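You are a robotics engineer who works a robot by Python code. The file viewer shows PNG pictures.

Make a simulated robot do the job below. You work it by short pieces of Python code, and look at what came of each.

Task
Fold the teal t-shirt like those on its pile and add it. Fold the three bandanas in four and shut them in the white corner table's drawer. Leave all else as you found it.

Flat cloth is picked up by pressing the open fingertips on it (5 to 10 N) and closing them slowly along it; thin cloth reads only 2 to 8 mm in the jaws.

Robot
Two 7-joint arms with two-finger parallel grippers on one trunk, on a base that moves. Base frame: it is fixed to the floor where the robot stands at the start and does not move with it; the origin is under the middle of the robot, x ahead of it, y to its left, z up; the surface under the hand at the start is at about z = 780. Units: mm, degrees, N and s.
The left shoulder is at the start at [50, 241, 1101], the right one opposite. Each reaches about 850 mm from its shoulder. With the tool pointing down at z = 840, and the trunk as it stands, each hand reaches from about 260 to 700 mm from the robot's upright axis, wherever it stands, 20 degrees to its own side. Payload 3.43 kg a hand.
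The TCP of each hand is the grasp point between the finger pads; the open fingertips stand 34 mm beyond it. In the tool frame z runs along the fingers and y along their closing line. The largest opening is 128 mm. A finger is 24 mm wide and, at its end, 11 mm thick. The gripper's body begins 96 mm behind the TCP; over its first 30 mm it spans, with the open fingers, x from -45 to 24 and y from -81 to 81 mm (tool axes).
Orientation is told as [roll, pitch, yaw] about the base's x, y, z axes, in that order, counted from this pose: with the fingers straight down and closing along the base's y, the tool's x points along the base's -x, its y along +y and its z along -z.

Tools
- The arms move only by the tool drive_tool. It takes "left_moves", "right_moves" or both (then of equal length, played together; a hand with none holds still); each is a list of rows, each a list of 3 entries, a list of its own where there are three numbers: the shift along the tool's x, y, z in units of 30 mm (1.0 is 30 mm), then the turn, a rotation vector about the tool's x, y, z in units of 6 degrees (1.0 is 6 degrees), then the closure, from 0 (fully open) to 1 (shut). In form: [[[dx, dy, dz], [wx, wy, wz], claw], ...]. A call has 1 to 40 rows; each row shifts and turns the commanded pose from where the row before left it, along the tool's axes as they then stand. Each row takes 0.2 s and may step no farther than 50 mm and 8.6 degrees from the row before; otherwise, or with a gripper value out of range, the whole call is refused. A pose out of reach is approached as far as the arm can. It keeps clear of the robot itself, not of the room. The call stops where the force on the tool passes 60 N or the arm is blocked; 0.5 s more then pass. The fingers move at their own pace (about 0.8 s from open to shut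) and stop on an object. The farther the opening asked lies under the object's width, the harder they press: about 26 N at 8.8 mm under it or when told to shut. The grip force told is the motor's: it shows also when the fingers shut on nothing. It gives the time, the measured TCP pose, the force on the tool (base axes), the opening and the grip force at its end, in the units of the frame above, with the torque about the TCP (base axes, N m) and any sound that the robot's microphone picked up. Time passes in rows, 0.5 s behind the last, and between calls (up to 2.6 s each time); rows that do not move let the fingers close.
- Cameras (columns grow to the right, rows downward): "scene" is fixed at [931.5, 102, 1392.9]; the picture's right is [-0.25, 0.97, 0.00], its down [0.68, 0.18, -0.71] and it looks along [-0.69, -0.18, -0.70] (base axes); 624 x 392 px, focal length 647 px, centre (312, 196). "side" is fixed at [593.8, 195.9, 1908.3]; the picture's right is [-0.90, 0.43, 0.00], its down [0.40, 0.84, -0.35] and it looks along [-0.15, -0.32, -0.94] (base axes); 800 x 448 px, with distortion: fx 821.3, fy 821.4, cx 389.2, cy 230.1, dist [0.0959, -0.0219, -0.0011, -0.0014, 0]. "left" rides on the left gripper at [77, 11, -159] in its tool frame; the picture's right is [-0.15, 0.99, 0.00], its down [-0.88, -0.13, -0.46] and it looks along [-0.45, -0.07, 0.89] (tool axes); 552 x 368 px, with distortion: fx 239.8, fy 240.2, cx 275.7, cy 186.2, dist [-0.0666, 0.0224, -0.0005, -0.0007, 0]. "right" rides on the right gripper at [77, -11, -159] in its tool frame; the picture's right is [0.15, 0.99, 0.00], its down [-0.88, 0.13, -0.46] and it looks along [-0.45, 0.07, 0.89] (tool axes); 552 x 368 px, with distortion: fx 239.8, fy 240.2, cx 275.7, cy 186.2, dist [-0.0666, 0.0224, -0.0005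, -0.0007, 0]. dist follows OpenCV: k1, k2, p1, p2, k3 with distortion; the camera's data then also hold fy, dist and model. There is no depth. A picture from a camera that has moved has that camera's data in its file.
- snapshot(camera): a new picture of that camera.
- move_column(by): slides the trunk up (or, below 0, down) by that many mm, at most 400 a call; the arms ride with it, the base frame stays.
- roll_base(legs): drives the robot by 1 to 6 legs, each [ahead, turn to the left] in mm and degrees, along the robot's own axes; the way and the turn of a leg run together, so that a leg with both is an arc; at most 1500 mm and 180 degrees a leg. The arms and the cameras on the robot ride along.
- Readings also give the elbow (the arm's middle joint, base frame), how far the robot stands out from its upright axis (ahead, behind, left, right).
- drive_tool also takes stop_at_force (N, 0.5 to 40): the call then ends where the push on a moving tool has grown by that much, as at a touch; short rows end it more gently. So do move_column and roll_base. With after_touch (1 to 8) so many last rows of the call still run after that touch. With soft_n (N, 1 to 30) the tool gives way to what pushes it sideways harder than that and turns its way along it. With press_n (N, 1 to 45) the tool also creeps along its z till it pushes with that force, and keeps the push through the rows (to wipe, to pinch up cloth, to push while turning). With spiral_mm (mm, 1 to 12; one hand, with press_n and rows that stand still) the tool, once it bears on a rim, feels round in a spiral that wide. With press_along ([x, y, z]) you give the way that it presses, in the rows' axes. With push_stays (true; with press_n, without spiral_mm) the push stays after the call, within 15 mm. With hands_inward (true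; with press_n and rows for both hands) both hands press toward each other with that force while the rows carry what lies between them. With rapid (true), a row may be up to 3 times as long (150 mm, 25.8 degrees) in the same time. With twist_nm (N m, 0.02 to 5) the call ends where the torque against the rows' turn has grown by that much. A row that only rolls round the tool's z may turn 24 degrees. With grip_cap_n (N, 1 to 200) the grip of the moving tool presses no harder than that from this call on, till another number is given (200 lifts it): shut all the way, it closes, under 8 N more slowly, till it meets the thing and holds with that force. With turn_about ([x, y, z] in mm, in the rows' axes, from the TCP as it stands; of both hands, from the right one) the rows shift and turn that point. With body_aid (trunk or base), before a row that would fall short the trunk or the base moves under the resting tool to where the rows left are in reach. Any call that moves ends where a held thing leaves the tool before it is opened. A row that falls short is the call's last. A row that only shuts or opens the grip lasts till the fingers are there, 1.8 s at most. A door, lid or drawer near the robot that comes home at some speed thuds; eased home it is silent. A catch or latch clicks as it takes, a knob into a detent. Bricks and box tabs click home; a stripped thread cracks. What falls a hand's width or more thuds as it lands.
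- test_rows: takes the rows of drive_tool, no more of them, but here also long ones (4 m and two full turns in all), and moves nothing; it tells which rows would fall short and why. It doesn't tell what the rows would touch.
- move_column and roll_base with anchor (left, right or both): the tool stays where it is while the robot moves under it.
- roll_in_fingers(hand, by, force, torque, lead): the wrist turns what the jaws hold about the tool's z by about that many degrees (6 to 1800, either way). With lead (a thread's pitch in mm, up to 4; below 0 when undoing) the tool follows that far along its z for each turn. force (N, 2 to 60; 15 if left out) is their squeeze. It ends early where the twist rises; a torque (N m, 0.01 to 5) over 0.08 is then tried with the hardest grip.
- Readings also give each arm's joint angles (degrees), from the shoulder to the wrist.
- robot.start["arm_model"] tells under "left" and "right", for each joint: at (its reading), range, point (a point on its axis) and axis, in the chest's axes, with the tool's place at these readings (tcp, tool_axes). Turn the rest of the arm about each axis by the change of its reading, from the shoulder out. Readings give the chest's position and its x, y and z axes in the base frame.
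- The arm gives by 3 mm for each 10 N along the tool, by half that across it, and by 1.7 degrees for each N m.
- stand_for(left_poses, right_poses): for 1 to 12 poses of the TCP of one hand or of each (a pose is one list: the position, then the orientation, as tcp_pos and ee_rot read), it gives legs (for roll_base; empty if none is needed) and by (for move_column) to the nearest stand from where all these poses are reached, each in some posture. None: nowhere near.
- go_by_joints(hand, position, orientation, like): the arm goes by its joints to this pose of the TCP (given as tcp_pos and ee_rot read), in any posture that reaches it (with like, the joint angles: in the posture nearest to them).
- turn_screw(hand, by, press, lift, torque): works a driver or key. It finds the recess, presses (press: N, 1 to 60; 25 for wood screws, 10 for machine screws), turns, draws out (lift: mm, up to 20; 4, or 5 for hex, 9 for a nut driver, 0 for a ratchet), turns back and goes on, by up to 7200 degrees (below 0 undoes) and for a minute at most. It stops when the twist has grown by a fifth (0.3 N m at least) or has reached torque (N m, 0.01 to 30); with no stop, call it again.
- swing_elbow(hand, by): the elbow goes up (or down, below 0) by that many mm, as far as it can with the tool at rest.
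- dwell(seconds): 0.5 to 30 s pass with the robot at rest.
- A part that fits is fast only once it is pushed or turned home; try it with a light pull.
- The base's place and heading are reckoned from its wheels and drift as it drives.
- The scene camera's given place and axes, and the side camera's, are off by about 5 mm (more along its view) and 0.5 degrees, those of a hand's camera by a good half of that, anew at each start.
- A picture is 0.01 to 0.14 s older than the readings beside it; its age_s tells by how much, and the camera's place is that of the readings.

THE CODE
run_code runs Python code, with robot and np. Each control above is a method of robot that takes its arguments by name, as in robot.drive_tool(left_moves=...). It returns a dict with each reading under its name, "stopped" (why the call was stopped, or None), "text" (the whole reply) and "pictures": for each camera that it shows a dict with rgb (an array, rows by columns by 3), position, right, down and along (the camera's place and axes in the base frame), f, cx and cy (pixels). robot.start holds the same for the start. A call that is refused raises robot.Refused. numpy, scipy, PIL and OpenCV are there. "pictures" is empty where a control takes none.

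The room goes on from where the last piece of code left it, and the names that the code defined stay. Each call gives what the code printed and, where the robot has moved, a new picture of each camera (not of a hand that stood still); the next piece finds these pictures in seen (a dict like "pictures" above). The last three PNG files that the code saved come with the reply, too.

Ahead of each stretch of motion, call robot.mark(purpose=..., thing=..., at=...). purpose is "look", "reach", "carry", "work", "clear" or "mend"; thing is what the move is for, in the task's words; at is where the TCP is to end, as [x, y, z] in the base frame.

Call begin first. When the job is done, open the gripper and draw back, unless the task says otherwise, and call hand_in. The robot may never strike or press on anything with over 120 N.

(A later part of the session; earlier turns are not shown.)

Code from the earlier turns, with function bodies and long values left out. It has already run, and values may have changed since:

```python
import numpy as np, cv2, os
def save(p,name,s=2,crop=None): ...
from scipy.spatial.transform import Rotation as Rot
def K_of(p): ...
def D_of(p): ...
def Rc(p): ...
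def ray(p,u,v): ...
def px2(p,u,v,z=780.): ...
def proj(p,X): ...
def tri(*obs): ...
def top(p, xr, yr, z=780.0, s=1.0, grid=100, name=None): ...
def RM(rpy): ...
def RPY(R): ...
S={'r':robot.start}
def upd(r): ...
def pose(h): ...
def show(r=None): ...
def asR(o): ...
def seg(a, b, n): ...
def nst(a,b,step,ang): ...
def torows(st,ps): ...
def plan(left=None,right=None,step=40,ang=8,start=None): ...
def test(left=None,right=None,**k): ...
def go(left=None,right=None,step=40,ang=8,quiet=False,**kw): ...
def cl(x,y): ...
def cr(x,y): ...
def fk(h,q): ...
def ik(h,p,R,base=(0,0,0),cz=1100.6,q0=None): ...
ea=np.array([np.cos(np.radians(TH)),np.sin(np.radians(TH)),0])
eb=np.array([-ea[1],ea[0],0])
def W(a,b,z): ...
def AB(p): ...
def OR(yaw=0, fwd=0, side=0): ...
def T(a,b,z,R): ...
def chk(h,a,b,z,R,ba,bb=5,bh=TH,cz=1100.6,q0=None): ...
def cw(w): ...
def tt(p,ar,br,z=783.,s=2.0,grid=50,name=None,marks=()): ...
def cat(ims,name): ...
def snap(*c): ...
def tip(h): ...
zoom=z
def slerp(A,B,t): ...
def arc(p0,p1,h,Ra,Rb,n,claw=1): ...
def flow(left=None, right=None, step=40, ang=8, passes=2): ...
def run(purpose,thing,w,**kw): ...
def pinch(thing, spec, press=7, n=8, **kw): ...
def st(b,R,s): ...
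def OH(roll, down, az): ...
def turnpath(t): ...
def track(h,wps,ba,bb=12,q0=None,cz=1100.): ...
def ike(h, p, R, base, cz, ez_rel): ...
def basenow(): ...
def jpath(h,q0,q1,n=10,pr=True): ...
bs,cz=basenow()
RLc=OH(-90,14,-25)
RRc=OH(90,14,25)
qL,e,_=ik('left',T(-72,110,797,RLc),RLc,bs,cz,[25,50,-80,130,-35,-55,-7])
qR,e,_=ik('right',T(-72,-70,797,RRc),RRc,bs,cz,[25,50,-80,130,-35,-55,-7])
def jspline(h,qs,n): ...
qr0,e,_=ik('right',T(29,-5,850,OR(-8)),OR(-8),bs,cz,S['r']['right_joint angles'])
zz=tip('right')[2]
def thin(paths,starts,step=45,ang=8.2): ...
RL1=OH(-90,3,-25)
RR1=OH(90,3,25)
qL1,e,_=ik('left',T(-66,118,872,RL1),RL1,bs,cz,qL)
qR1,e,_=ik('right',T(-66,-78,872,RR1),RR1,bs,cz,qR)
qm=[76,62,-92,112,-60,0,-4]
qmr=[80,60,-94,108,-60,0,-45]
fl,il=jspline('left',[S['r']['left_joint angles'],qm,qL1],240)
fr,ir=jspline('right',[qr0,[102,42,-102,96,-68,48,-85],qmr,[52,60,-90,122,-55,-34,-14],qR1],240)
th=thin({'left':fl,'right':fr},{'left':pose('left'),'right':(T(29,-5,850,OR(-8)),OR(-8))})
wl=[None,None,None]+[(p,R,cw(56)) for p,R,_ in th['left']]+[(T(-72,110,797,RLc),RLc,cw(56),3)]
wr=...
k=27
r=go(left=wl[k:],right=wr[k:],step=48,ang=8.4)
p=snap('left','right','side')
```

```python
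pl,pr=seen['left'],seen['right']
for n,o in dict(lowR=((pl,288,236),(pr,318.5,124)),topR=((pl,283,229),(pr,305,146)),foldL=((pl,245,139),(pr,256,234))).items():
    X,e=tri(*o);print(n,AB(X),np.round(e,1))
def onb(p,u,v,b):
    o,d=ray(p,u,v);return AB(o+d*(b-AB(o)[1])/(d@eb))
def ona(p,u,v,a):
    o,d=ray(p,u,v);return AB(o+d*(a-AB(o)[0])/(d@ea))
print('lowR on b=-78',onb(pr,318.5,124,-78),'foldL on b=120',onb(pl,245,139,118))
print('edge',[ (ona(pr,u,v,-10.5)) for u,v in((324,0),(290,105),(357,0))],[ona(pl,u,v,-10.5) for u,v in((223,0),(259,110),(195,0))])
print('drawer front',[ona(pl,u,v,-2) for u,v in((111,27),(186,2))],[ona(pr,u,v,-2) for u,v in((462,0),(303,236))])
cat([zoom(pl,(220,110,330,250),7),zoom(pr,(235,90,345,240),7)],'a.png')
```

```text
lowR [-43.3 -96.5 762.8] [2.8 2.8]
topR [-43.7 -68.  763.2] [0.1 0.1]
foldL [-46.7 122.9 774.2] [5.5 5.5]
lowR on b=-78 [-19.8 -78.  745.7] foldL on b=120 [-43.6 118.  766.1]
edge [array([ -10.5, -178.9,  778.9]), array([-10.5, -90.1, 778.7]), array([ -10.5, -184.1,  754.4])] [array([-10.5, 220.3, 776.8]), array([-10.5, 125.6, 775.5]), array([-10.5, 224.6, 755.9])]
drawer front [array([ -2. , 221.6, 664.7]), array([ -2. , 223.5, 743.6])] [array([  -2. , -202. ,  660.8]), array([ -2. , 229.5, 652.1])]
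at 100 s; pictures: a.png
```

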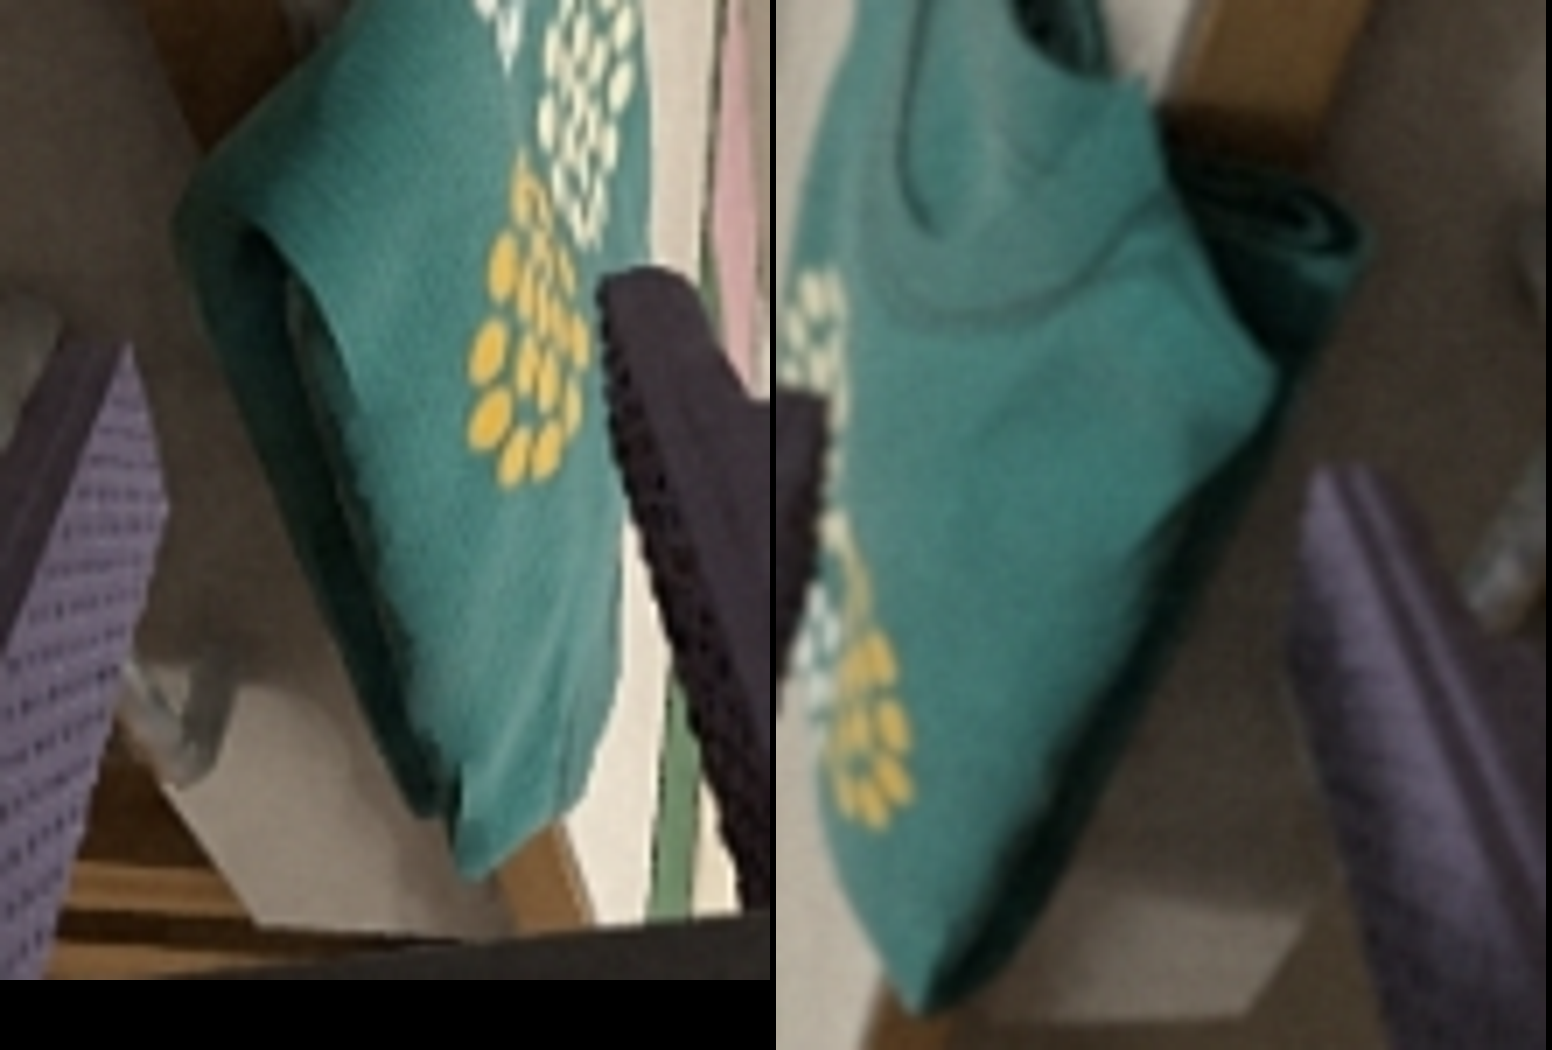

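```python
RL8=OH(-90,8,-25);RR8=OH(90,8,25)
def low(R,a,b,z,w):
    up=R[:,1]*np.sign(R[2,1]);return (W(a,b,z)+up*w/2-34*R[:,2],R,cw(w))
def clampway(R,b,s,seq): return [(*low(R,a,b+s*db,z,w),n) for a,db,z,w,n in seq]
seq=[(-66,22,741,76,2),(-13,0,739,76,5),(-17,0,748,70,2),(-22,0,760,58,2),(-27,0,775,46,2),(-26,0,793,32,3)]
r=run('reach','teal t-shirt',dict(left=clampway(RL8,84,1,seq),right=clampway(RR8,-46,-1,seq)))
p=snap('left','right','side')
cat([np.rot90(zoom(p['left'],(170,20,380,260),4),1),np.rot90(zoom(p['right'],(170,20,380,260),4),-1)],'a.png')
cat([tt(p['side'],(-130,150),(-160,190),z=795,s=3,grid=20)],'b.png')
```

```text
t 103.8 stopped: None base [-114.4, 20.2, -6.9] chest [-109.0, 20.2, 1099.0]
  left [326.3, 52.4, 813.8] [82.0, 0.3, -122.1] F [-0.4, -0.3, -0.6] w 31.7 gf 0.1 q [42.3, 50.6, -100.0, 127.1, -53.3, -61.0, 12.5] el [137.0, 462.0, 940.0]
  right [307.7, -101.9, 812.5] [-81.9, 0.0, 108.2] F [-1.4, 0.7, -0.2] w 32.3 gf 0.1 q [29.3, 48.2, -85.4, 126.3, -52.9, -55.0, 4.7] el [-6.0, -455.0, 907.0]
  > left joints allow a turn about the tool's z of: [210.0, -290.0]
  > right joints allow a turn about the tool's z of: [270.0, -210.0]
tips [-24.4  82.7 809.1] [-24.1 -44.2 807.7]
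at 104 s; pictures: scene, right, left, side, a.png, b.png
```

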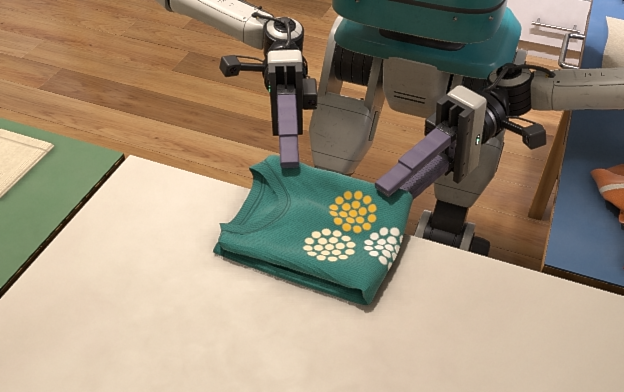

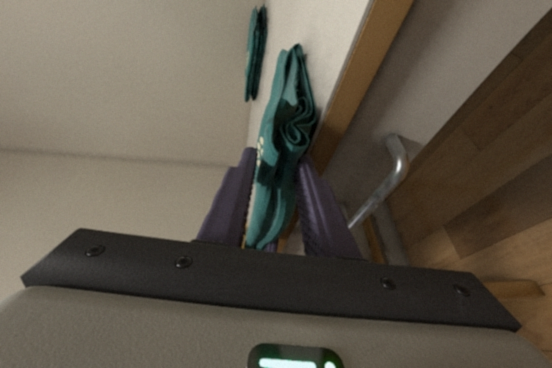

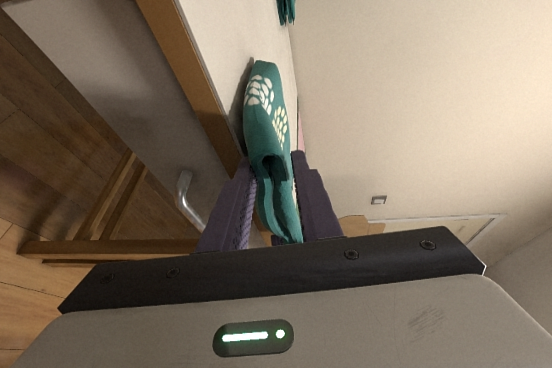

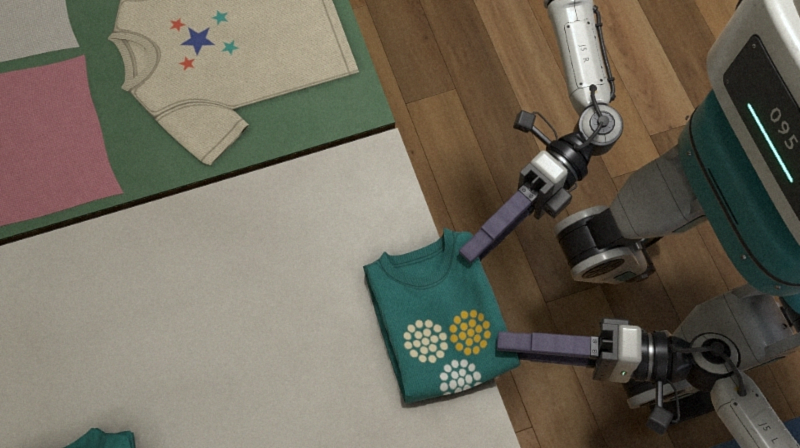

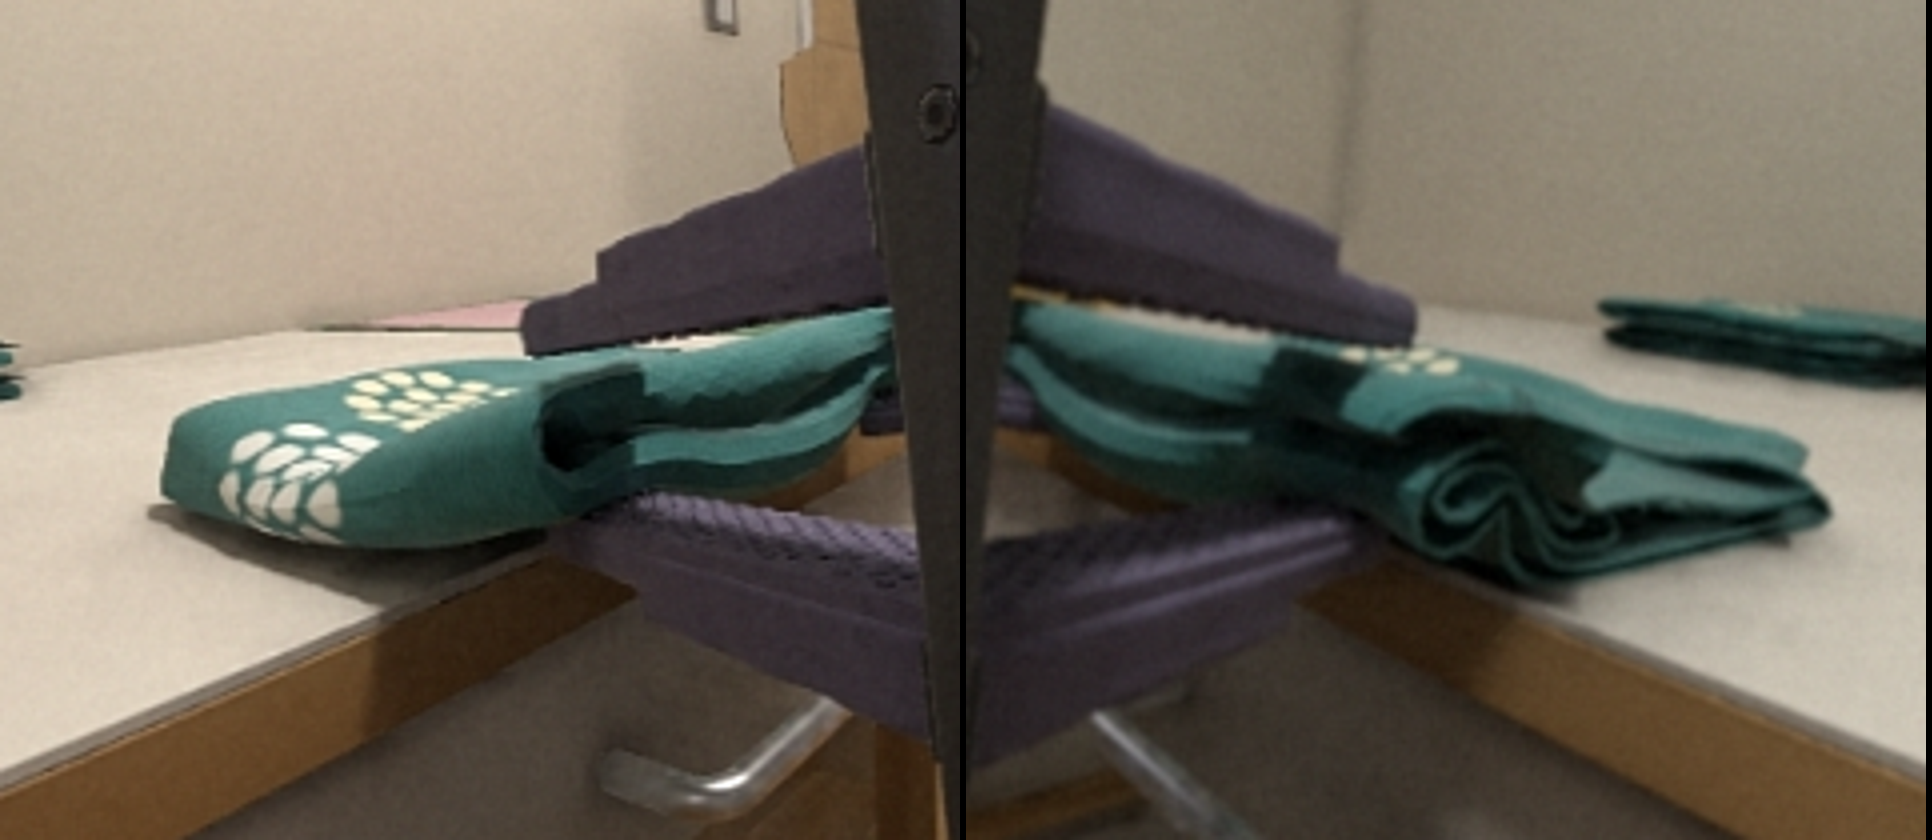

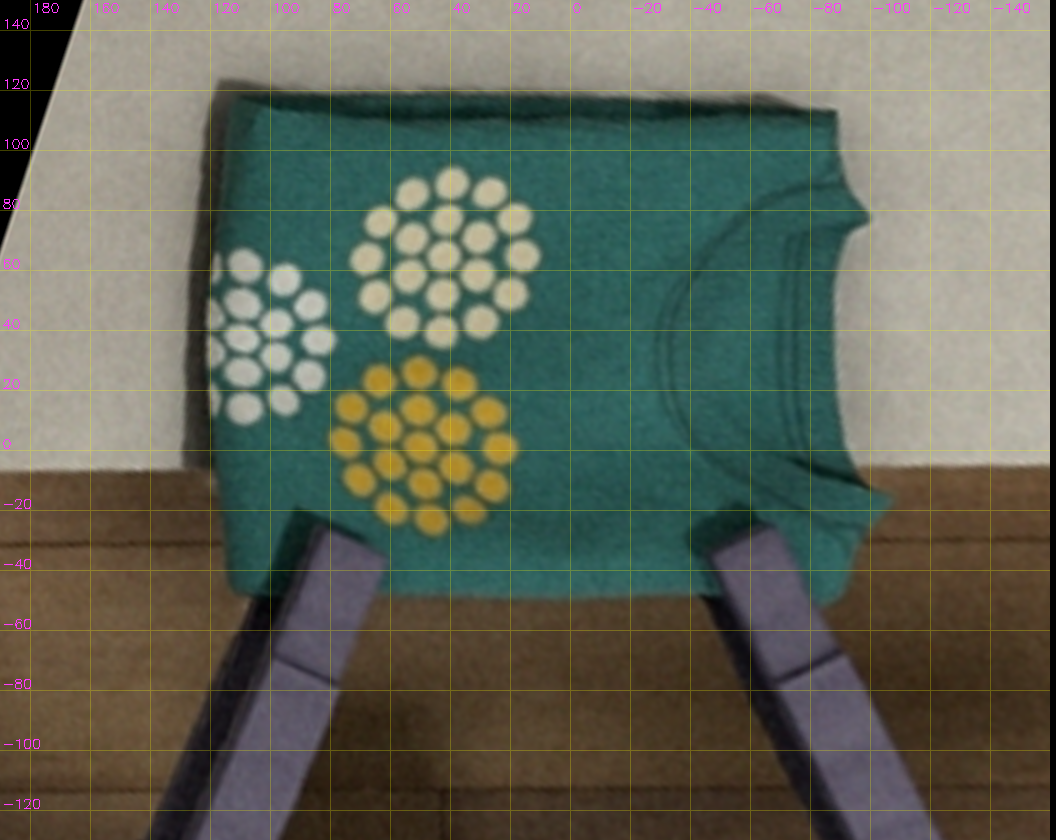

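```python
wl=[(*low(RL8,-10,80,794,32),3),(*low(RL8,-10,80,794,10),4),(low(RL8,-10,80,794,10)[0],RL8,1,3),None]
wr=[None,None,None,(*low(RR8,-46,-48,793,34),5)]
r=run('mend','teal t-shirt',dict(left=wl,right=wr))
p=snap('left','right','side')
cat([np.rot90(zoom(p['left'],(170,20,380,260),4),1),np.rot90(zoom(p['right'],(170,20,380,260),4),-1)],'a.png')
```

```text
t 108.3 stopped: None base [-114.4, 20.2, -6.9] chest [-109.1, 20.3, 1099.1]
  left [341.1, 47.7, 804.0] [81.9, 0.0, -122.1] F [-0.9, 0.3, 1.3] w 7.0 gf 26.2 q [42.5, 49.1, -98.7, 123.4, -52.8, -58.9, 14.1] el [141.0, 456.0, 936.0]
  right [287.9, -102.1, 815.6] [-81.9, -0.1, 107.8] F [-0.3, 1.2, 2.4] w 32.3 gf 0.1 q [26.9, 49.1, -86.1, 129.1, -55.1, -57.4, 3.8] el [-17.0, -457.0, 905.0]
  > left joints allow a turn about the tool's z of: [210.0, -290.0]
  > right joints allow a turn about the tool's z of: [260.0, -200.0]
tips [ -9.2  79.8 799.2] [-43.7 -47.  810.8]
at 108 s; pictures: scene, right, left, side, a.png
```

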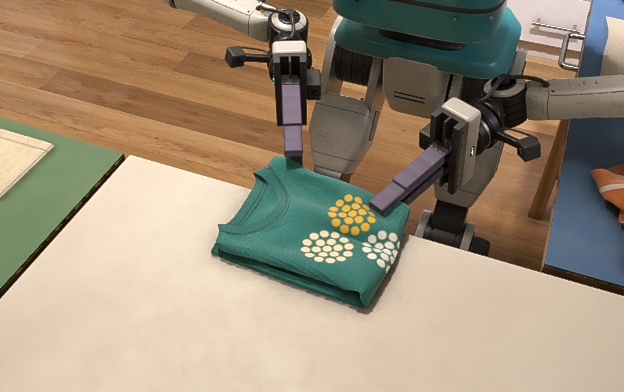

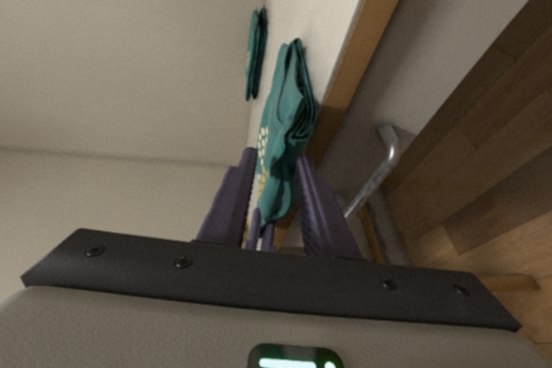

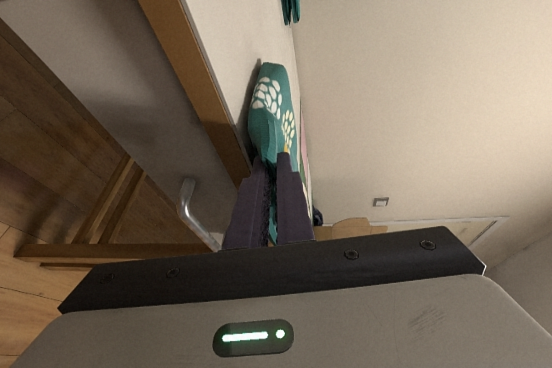

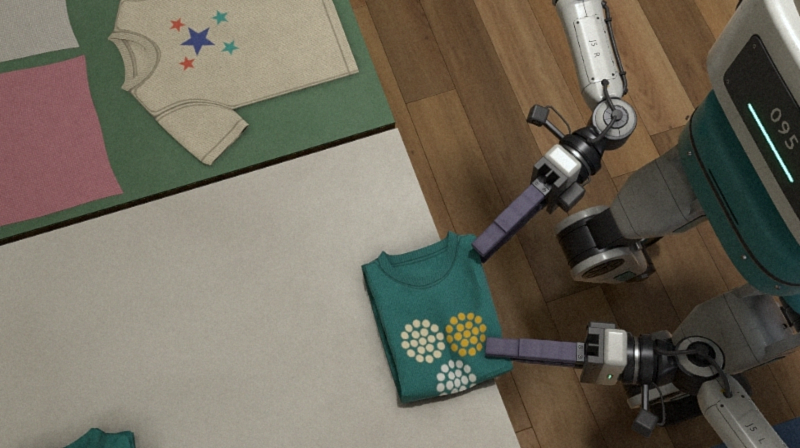

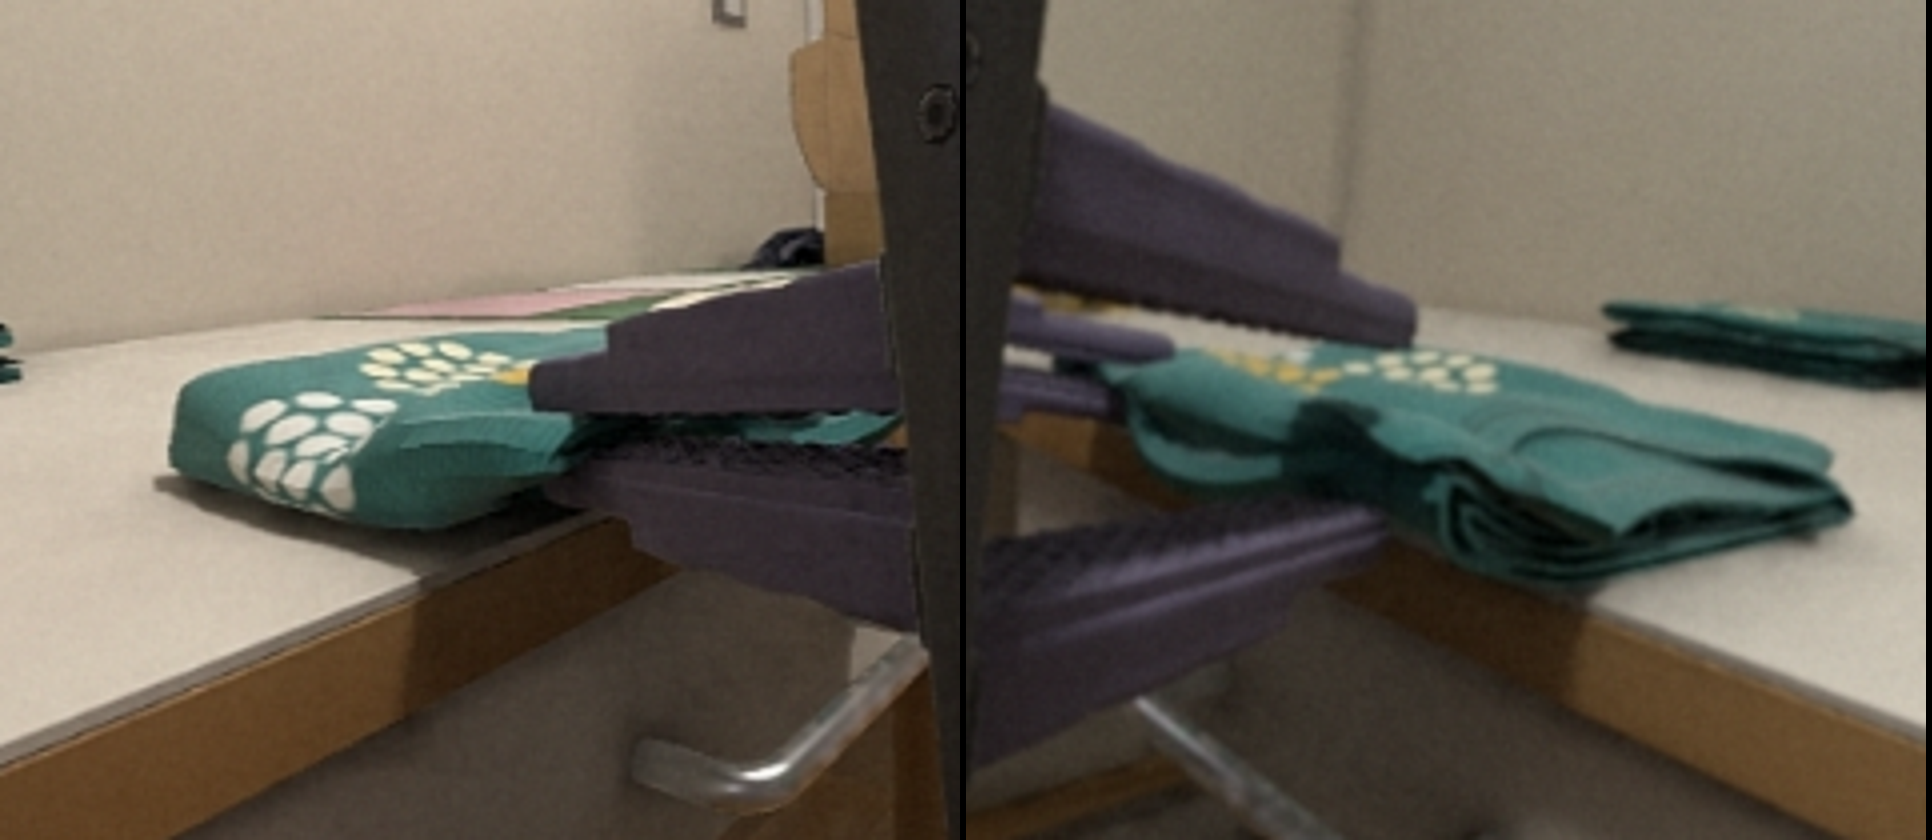

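```python
im=np.mean([snap('right')['right']['rgb'].astype(float) for _ in range(6)],0)
g=lambda im:np.clip(255*(im/255)**0.6,0,255).astype(np.uint8)
cat([np.rot90(zoom({'rgb':g(im)},(240,30,335,230),8),-1)],'a.png')
cat([tt(seen['side'],(-90,150),(-130,150),z=797,s=4,grid=20)],'b.png')
```

```text
at 108 s; pictures: a.png, b.png
```

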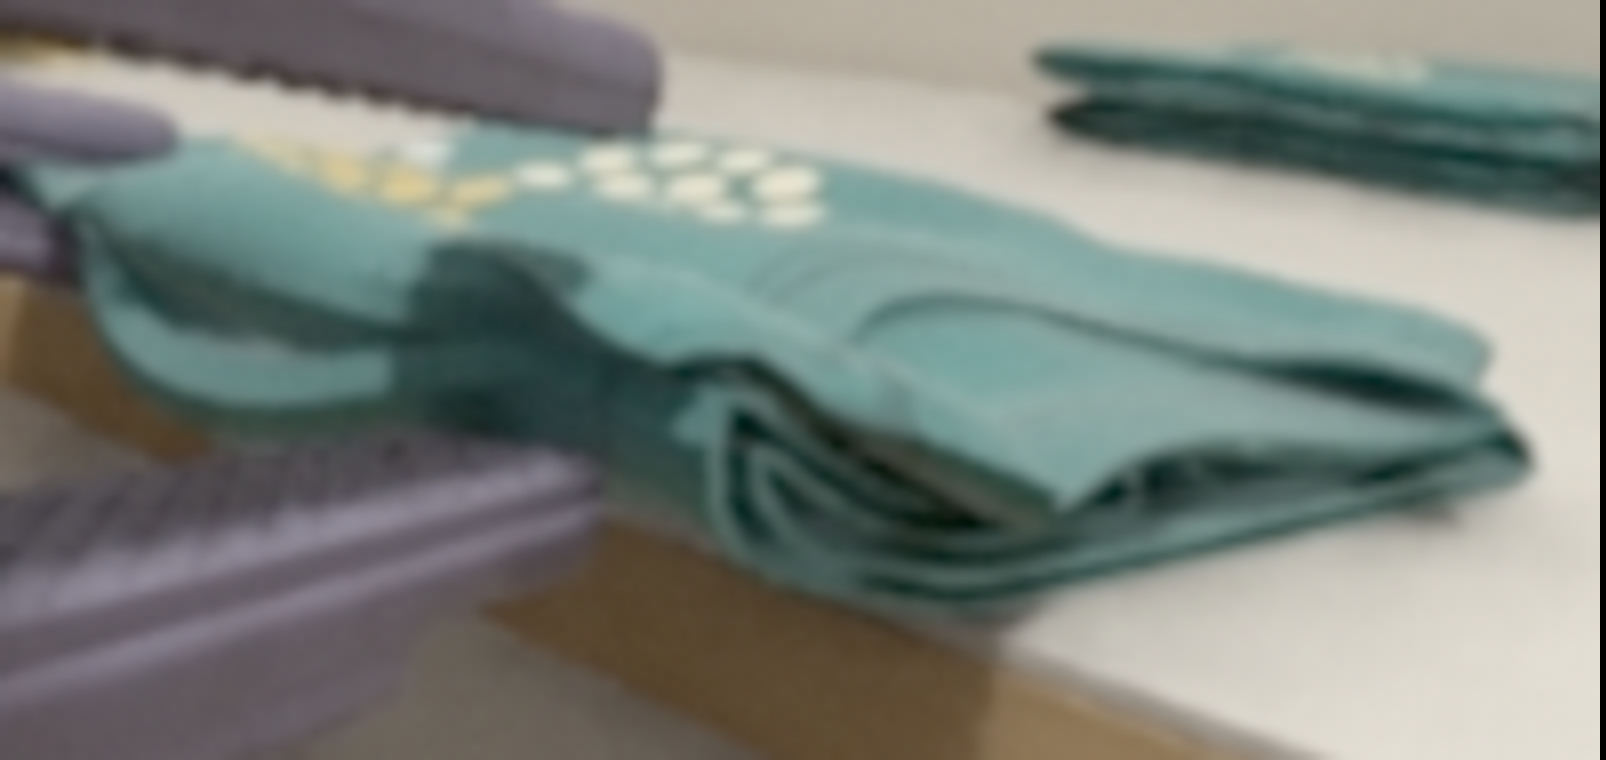

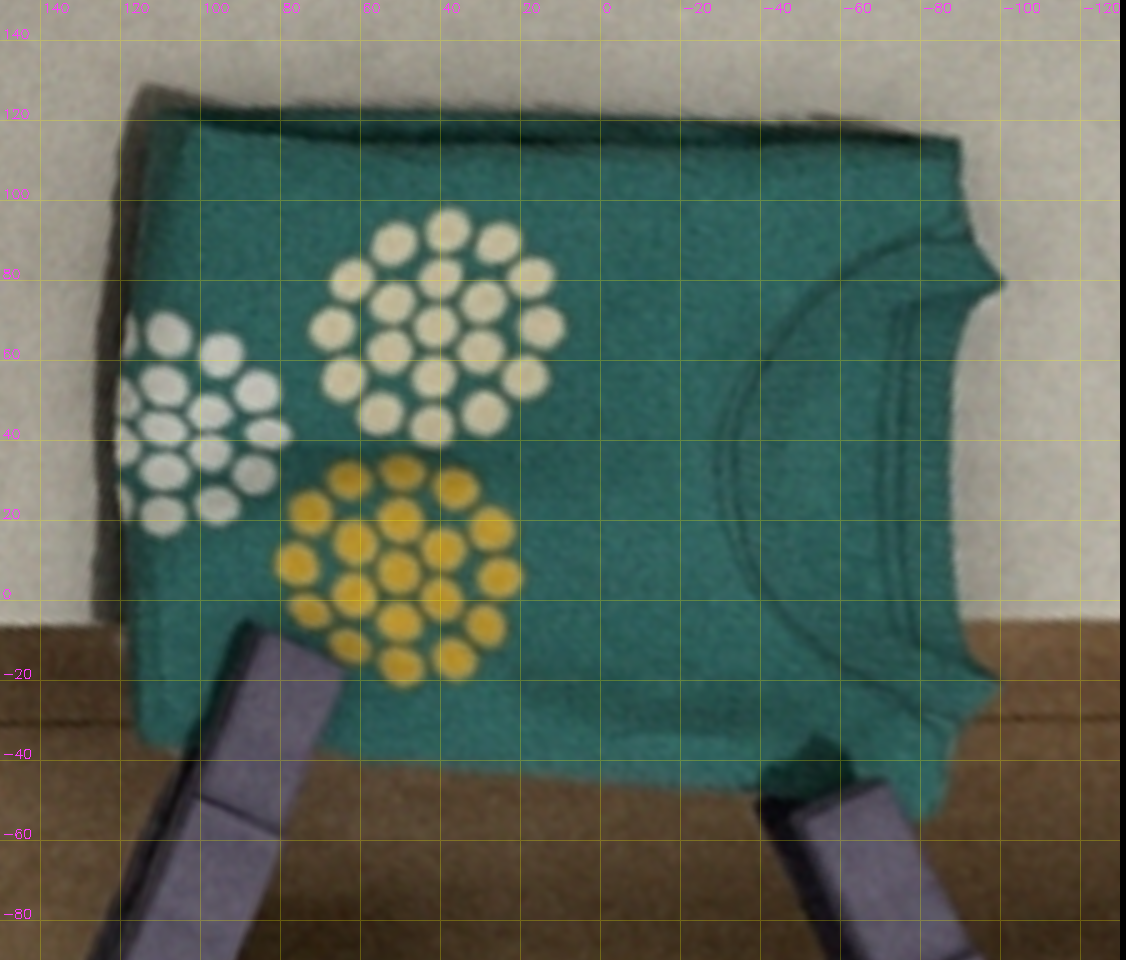

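```python
wr=[(*low(RR8,-43,-50,784,42),2),(*low(RR8,-19,-50,780,44),4),(*low(RR8,-17,-50,793,32),3),(*low(RR8,-15,-50,794,10),4),(low(RR8,-15,-50,794,10)[0],RR8,1,3)]
r=run('reach','teal t-shirt',dict(right=wr))
p=snap('left','right','side')
cat([np.rot90(zoom({'rgb':g(p['right']['rgb'].astype(float))},(230,20,335,250),7),-1)],'a.png')
cat([tt(p['side'],(-90,150),(-130,150),z=797,s=4,grid=20)],'b.png')
```

```text
t 116.8 stopped: None base [-114.4, 20.2, -6.9] chest [-109.1, 20.3, 1099.1]
  left [341.1, 47.6, 804.0] [81.9, 0.0, -122.1] F [-0.9, 0.1, 1.2] w 7.0 gf 25.6 q [42.5, 49.1, -98.7, 123.4, -52.8, -58.9, 14.1] el [141.0, 456.0, 936.0]
  right [316.2, -108.3, 803.7] [-81.9, -0.1, 108.3] F [-1.6, 0.9, 3.9] w 6.4 gf 5.9 q [29.8, 48.5, -85.3, 123.8, -54.0, -53.2, 7.5] el [-5.0, -456.0, 909.0]
  > right joints allow a turn about the tool's z of: [280.0, -210.0]
tips [ -9.2  79.7 799.2] [-14.9 -49.4 798.9]
at 117 s; pictures: scene, right, side, a.png, b.png
```

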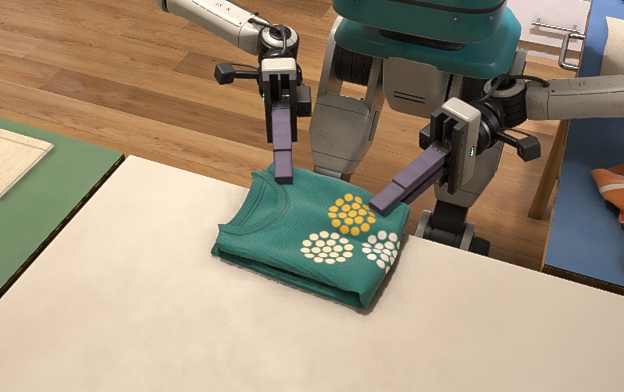

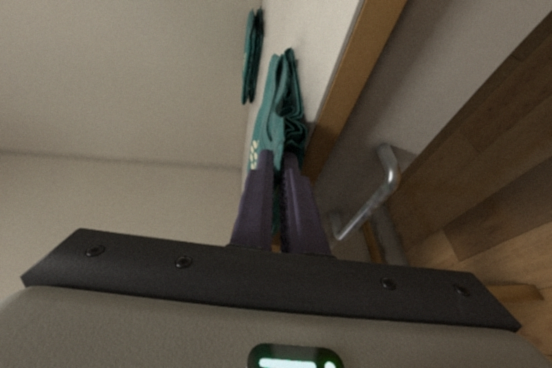

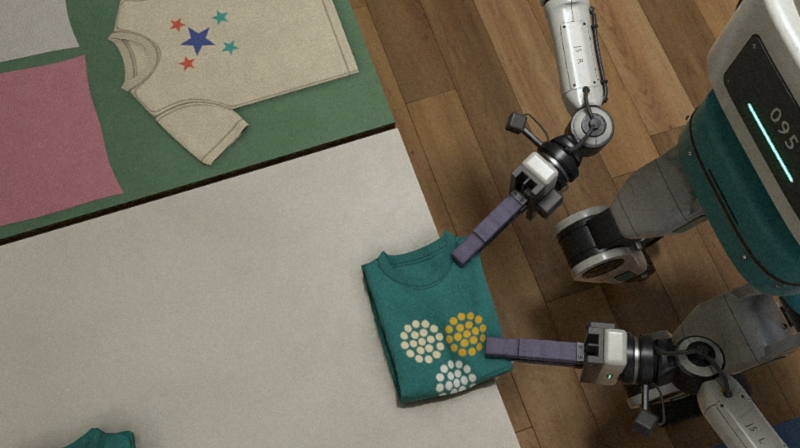

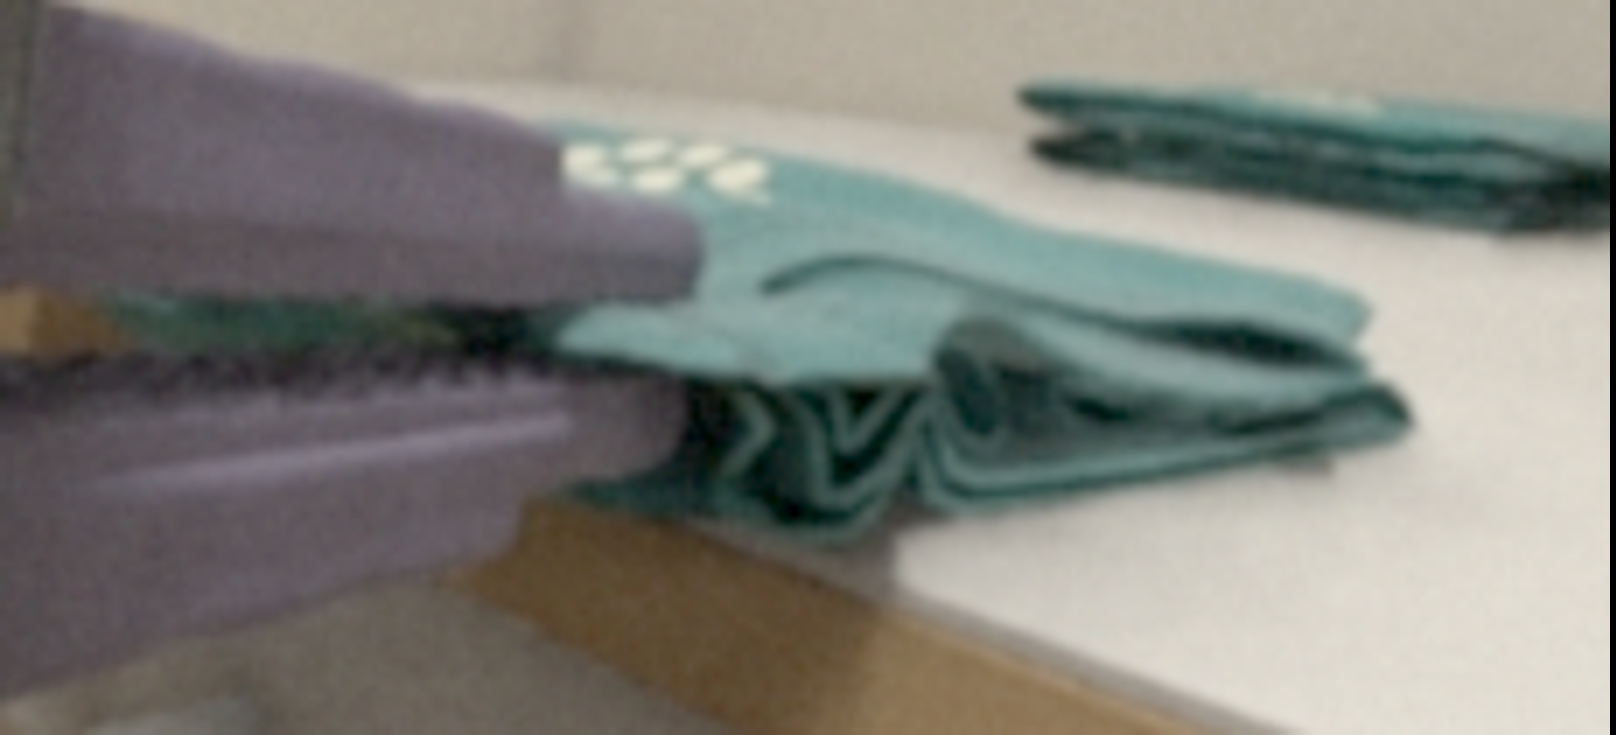

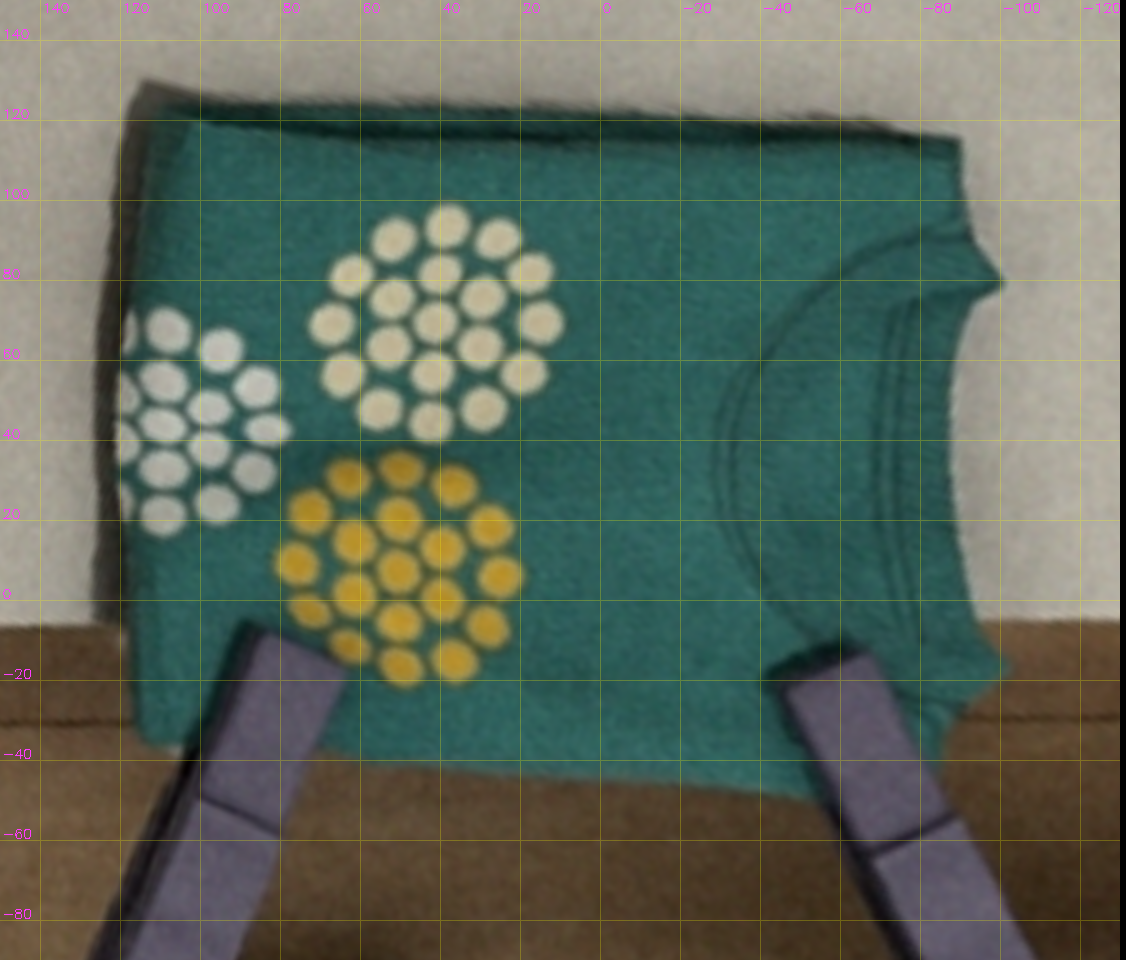

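```python
wr=[(*low(RR8,-15,-50,796,34),3),(*low(RR8,-22,-50,797,36),2),(*low(RR8,-52,-52,795,40),5)]
r=run('mend','teal t-shirt',dict(right=wr))
p=snap('right','side')
cat([np.rot90(zoom({'rgb':g(p['right']['rgb'].astype(float))},(230,20,345,250),7),-1)],'a.png')
```

```text
t 119.3 stopped: None base [-114.4, 20.2, -6.9] chest [-109.1, 20.3, 1099.1]
  left [341.1, 47.7, 804.0] [81.9, 0.0, -122.1] F [-0.8, 0.1, 1.3] w 7.0 gf 26.3 q [42.5, 49.1, -98.7, 123.4, -52.8, -58.9, 14.1] el [141.0, 456.0, 936.0]
  right [281.7, -105.4, 819.6] [-81.8, 0.0, 107.9] F [1.1, 0.3, 1.1] w 38.4 gf 0.1 q [26.3, 50.4, -86.2, 130.7, -55.5, -57.6, 3.6] el [-21.0, -461.0, 909.0]
  > right joints allow a turn about the tool's z of: [270.0, -200.0]
tips [ -9.2  79.8 799.2] [-49.4 -51.  814.8]
at 119 s; pictures: scene, right, side, a.png
```

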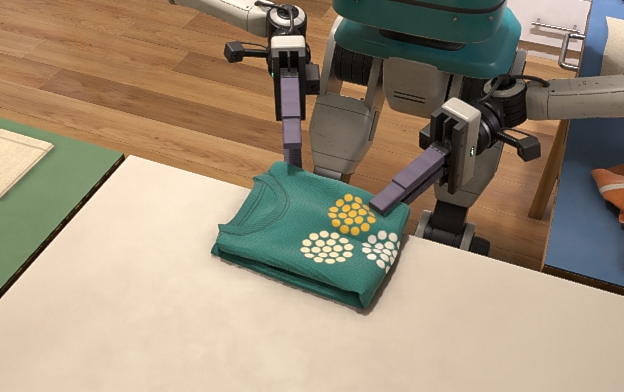

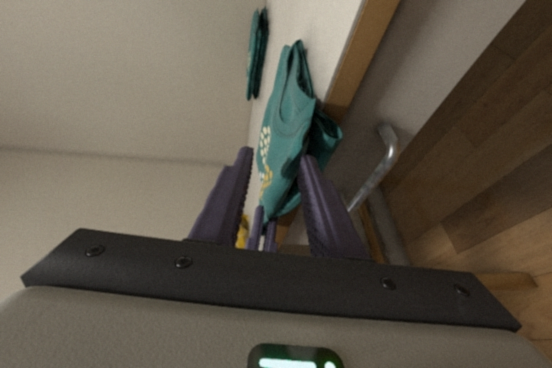

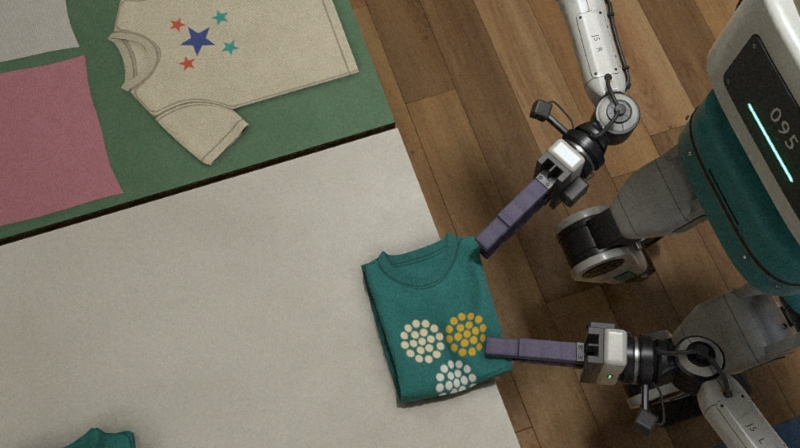

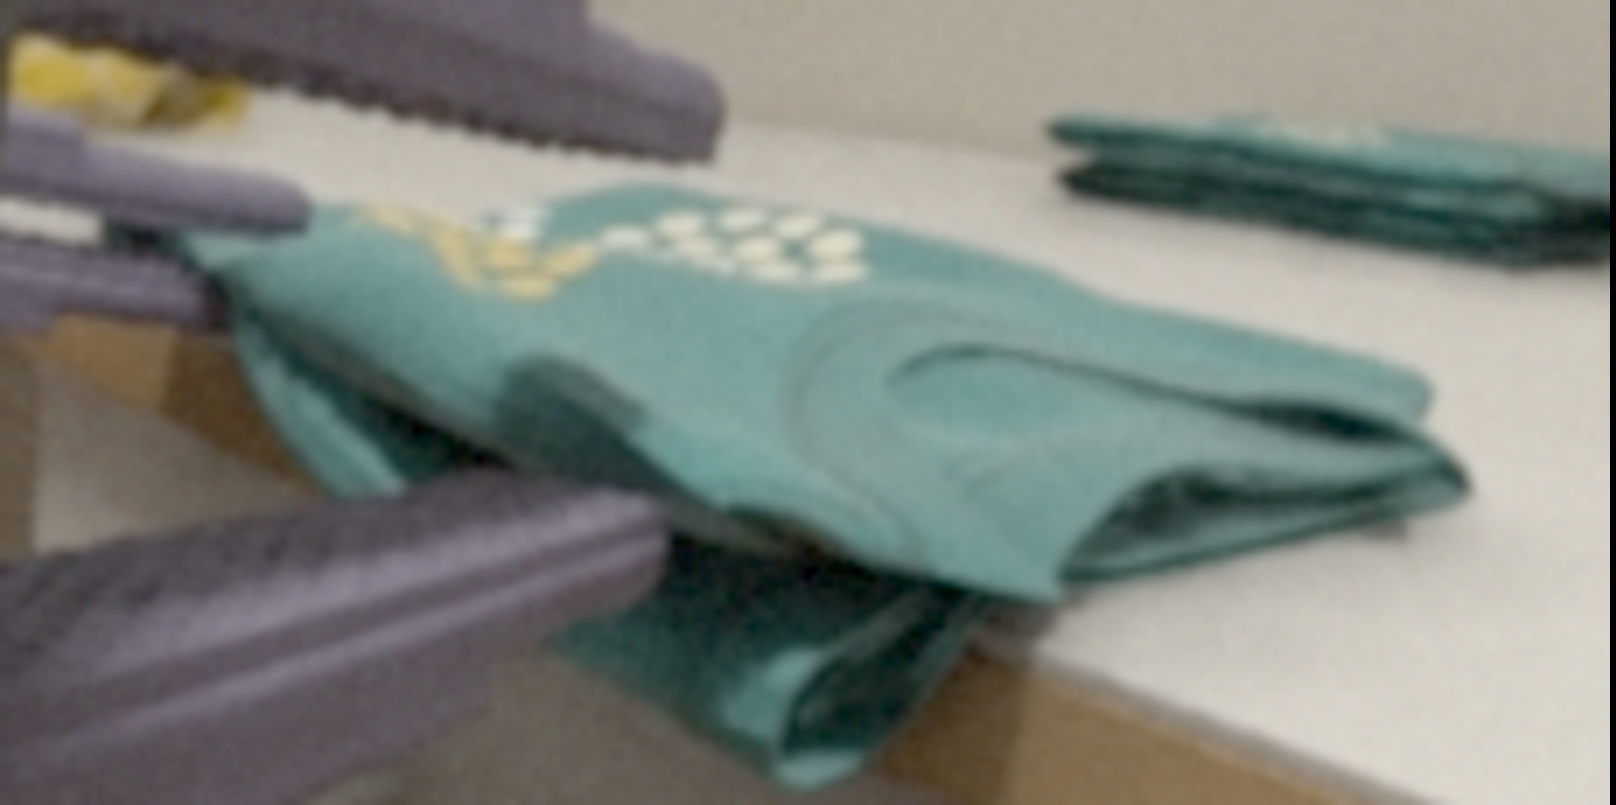

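```python
wr=[(*low(RR8,-66,-40,784,56),2),(*low(RR8,-64,6,748,78),3),(*low(RR8,-18,24,750,74),4),(*low(RR8,-19,22,776,50),3),(*low(RR8,-19,-18,785,42),5),(*low(RR8,-18,-52,793,36),5)]
r=run('mend','teal t-shirt',dict(right=wr))
p=snap('right','side')
cat([np.rot90(zoom({'rgb':g(p['right']['rgb'].astype(float))},(230,20,345,250),7),-1)],'a.png')
```

```text
t 124.4 stopped: None base [-114.4, 20.2, -6.9] chest [-109.1, 20.3, 1100.1]
  left [341.1, 47.7, 804.0] [81.9, 0.0, -122.1] F [-1.3, -0.7, 0.5] w 7.0 gf 26.0 q [42.4, 49.0, -98.7, 123.3, -52.9, -58.9, 14.2] el [141.0, 455.0, 937.0]
  right [315.4, -109.4, 815.9] [-82.0, 0.0, 108.0] F [0.0, 2.9, 1.6] w 35.8 gf 0.1 q [29.7, 49.1, -84.2, 125.9, -52.0, -53.7, 5.3] el [-7.0, -458.0, 912.0]
  > right joints allow a turn about the tool's z of: [280.0, -210.0]
tips [ -9.2  79.8 799.2] [-15.5 -50.8 811.2]
at 124 s; pictures: scene, right, side, a.png
```

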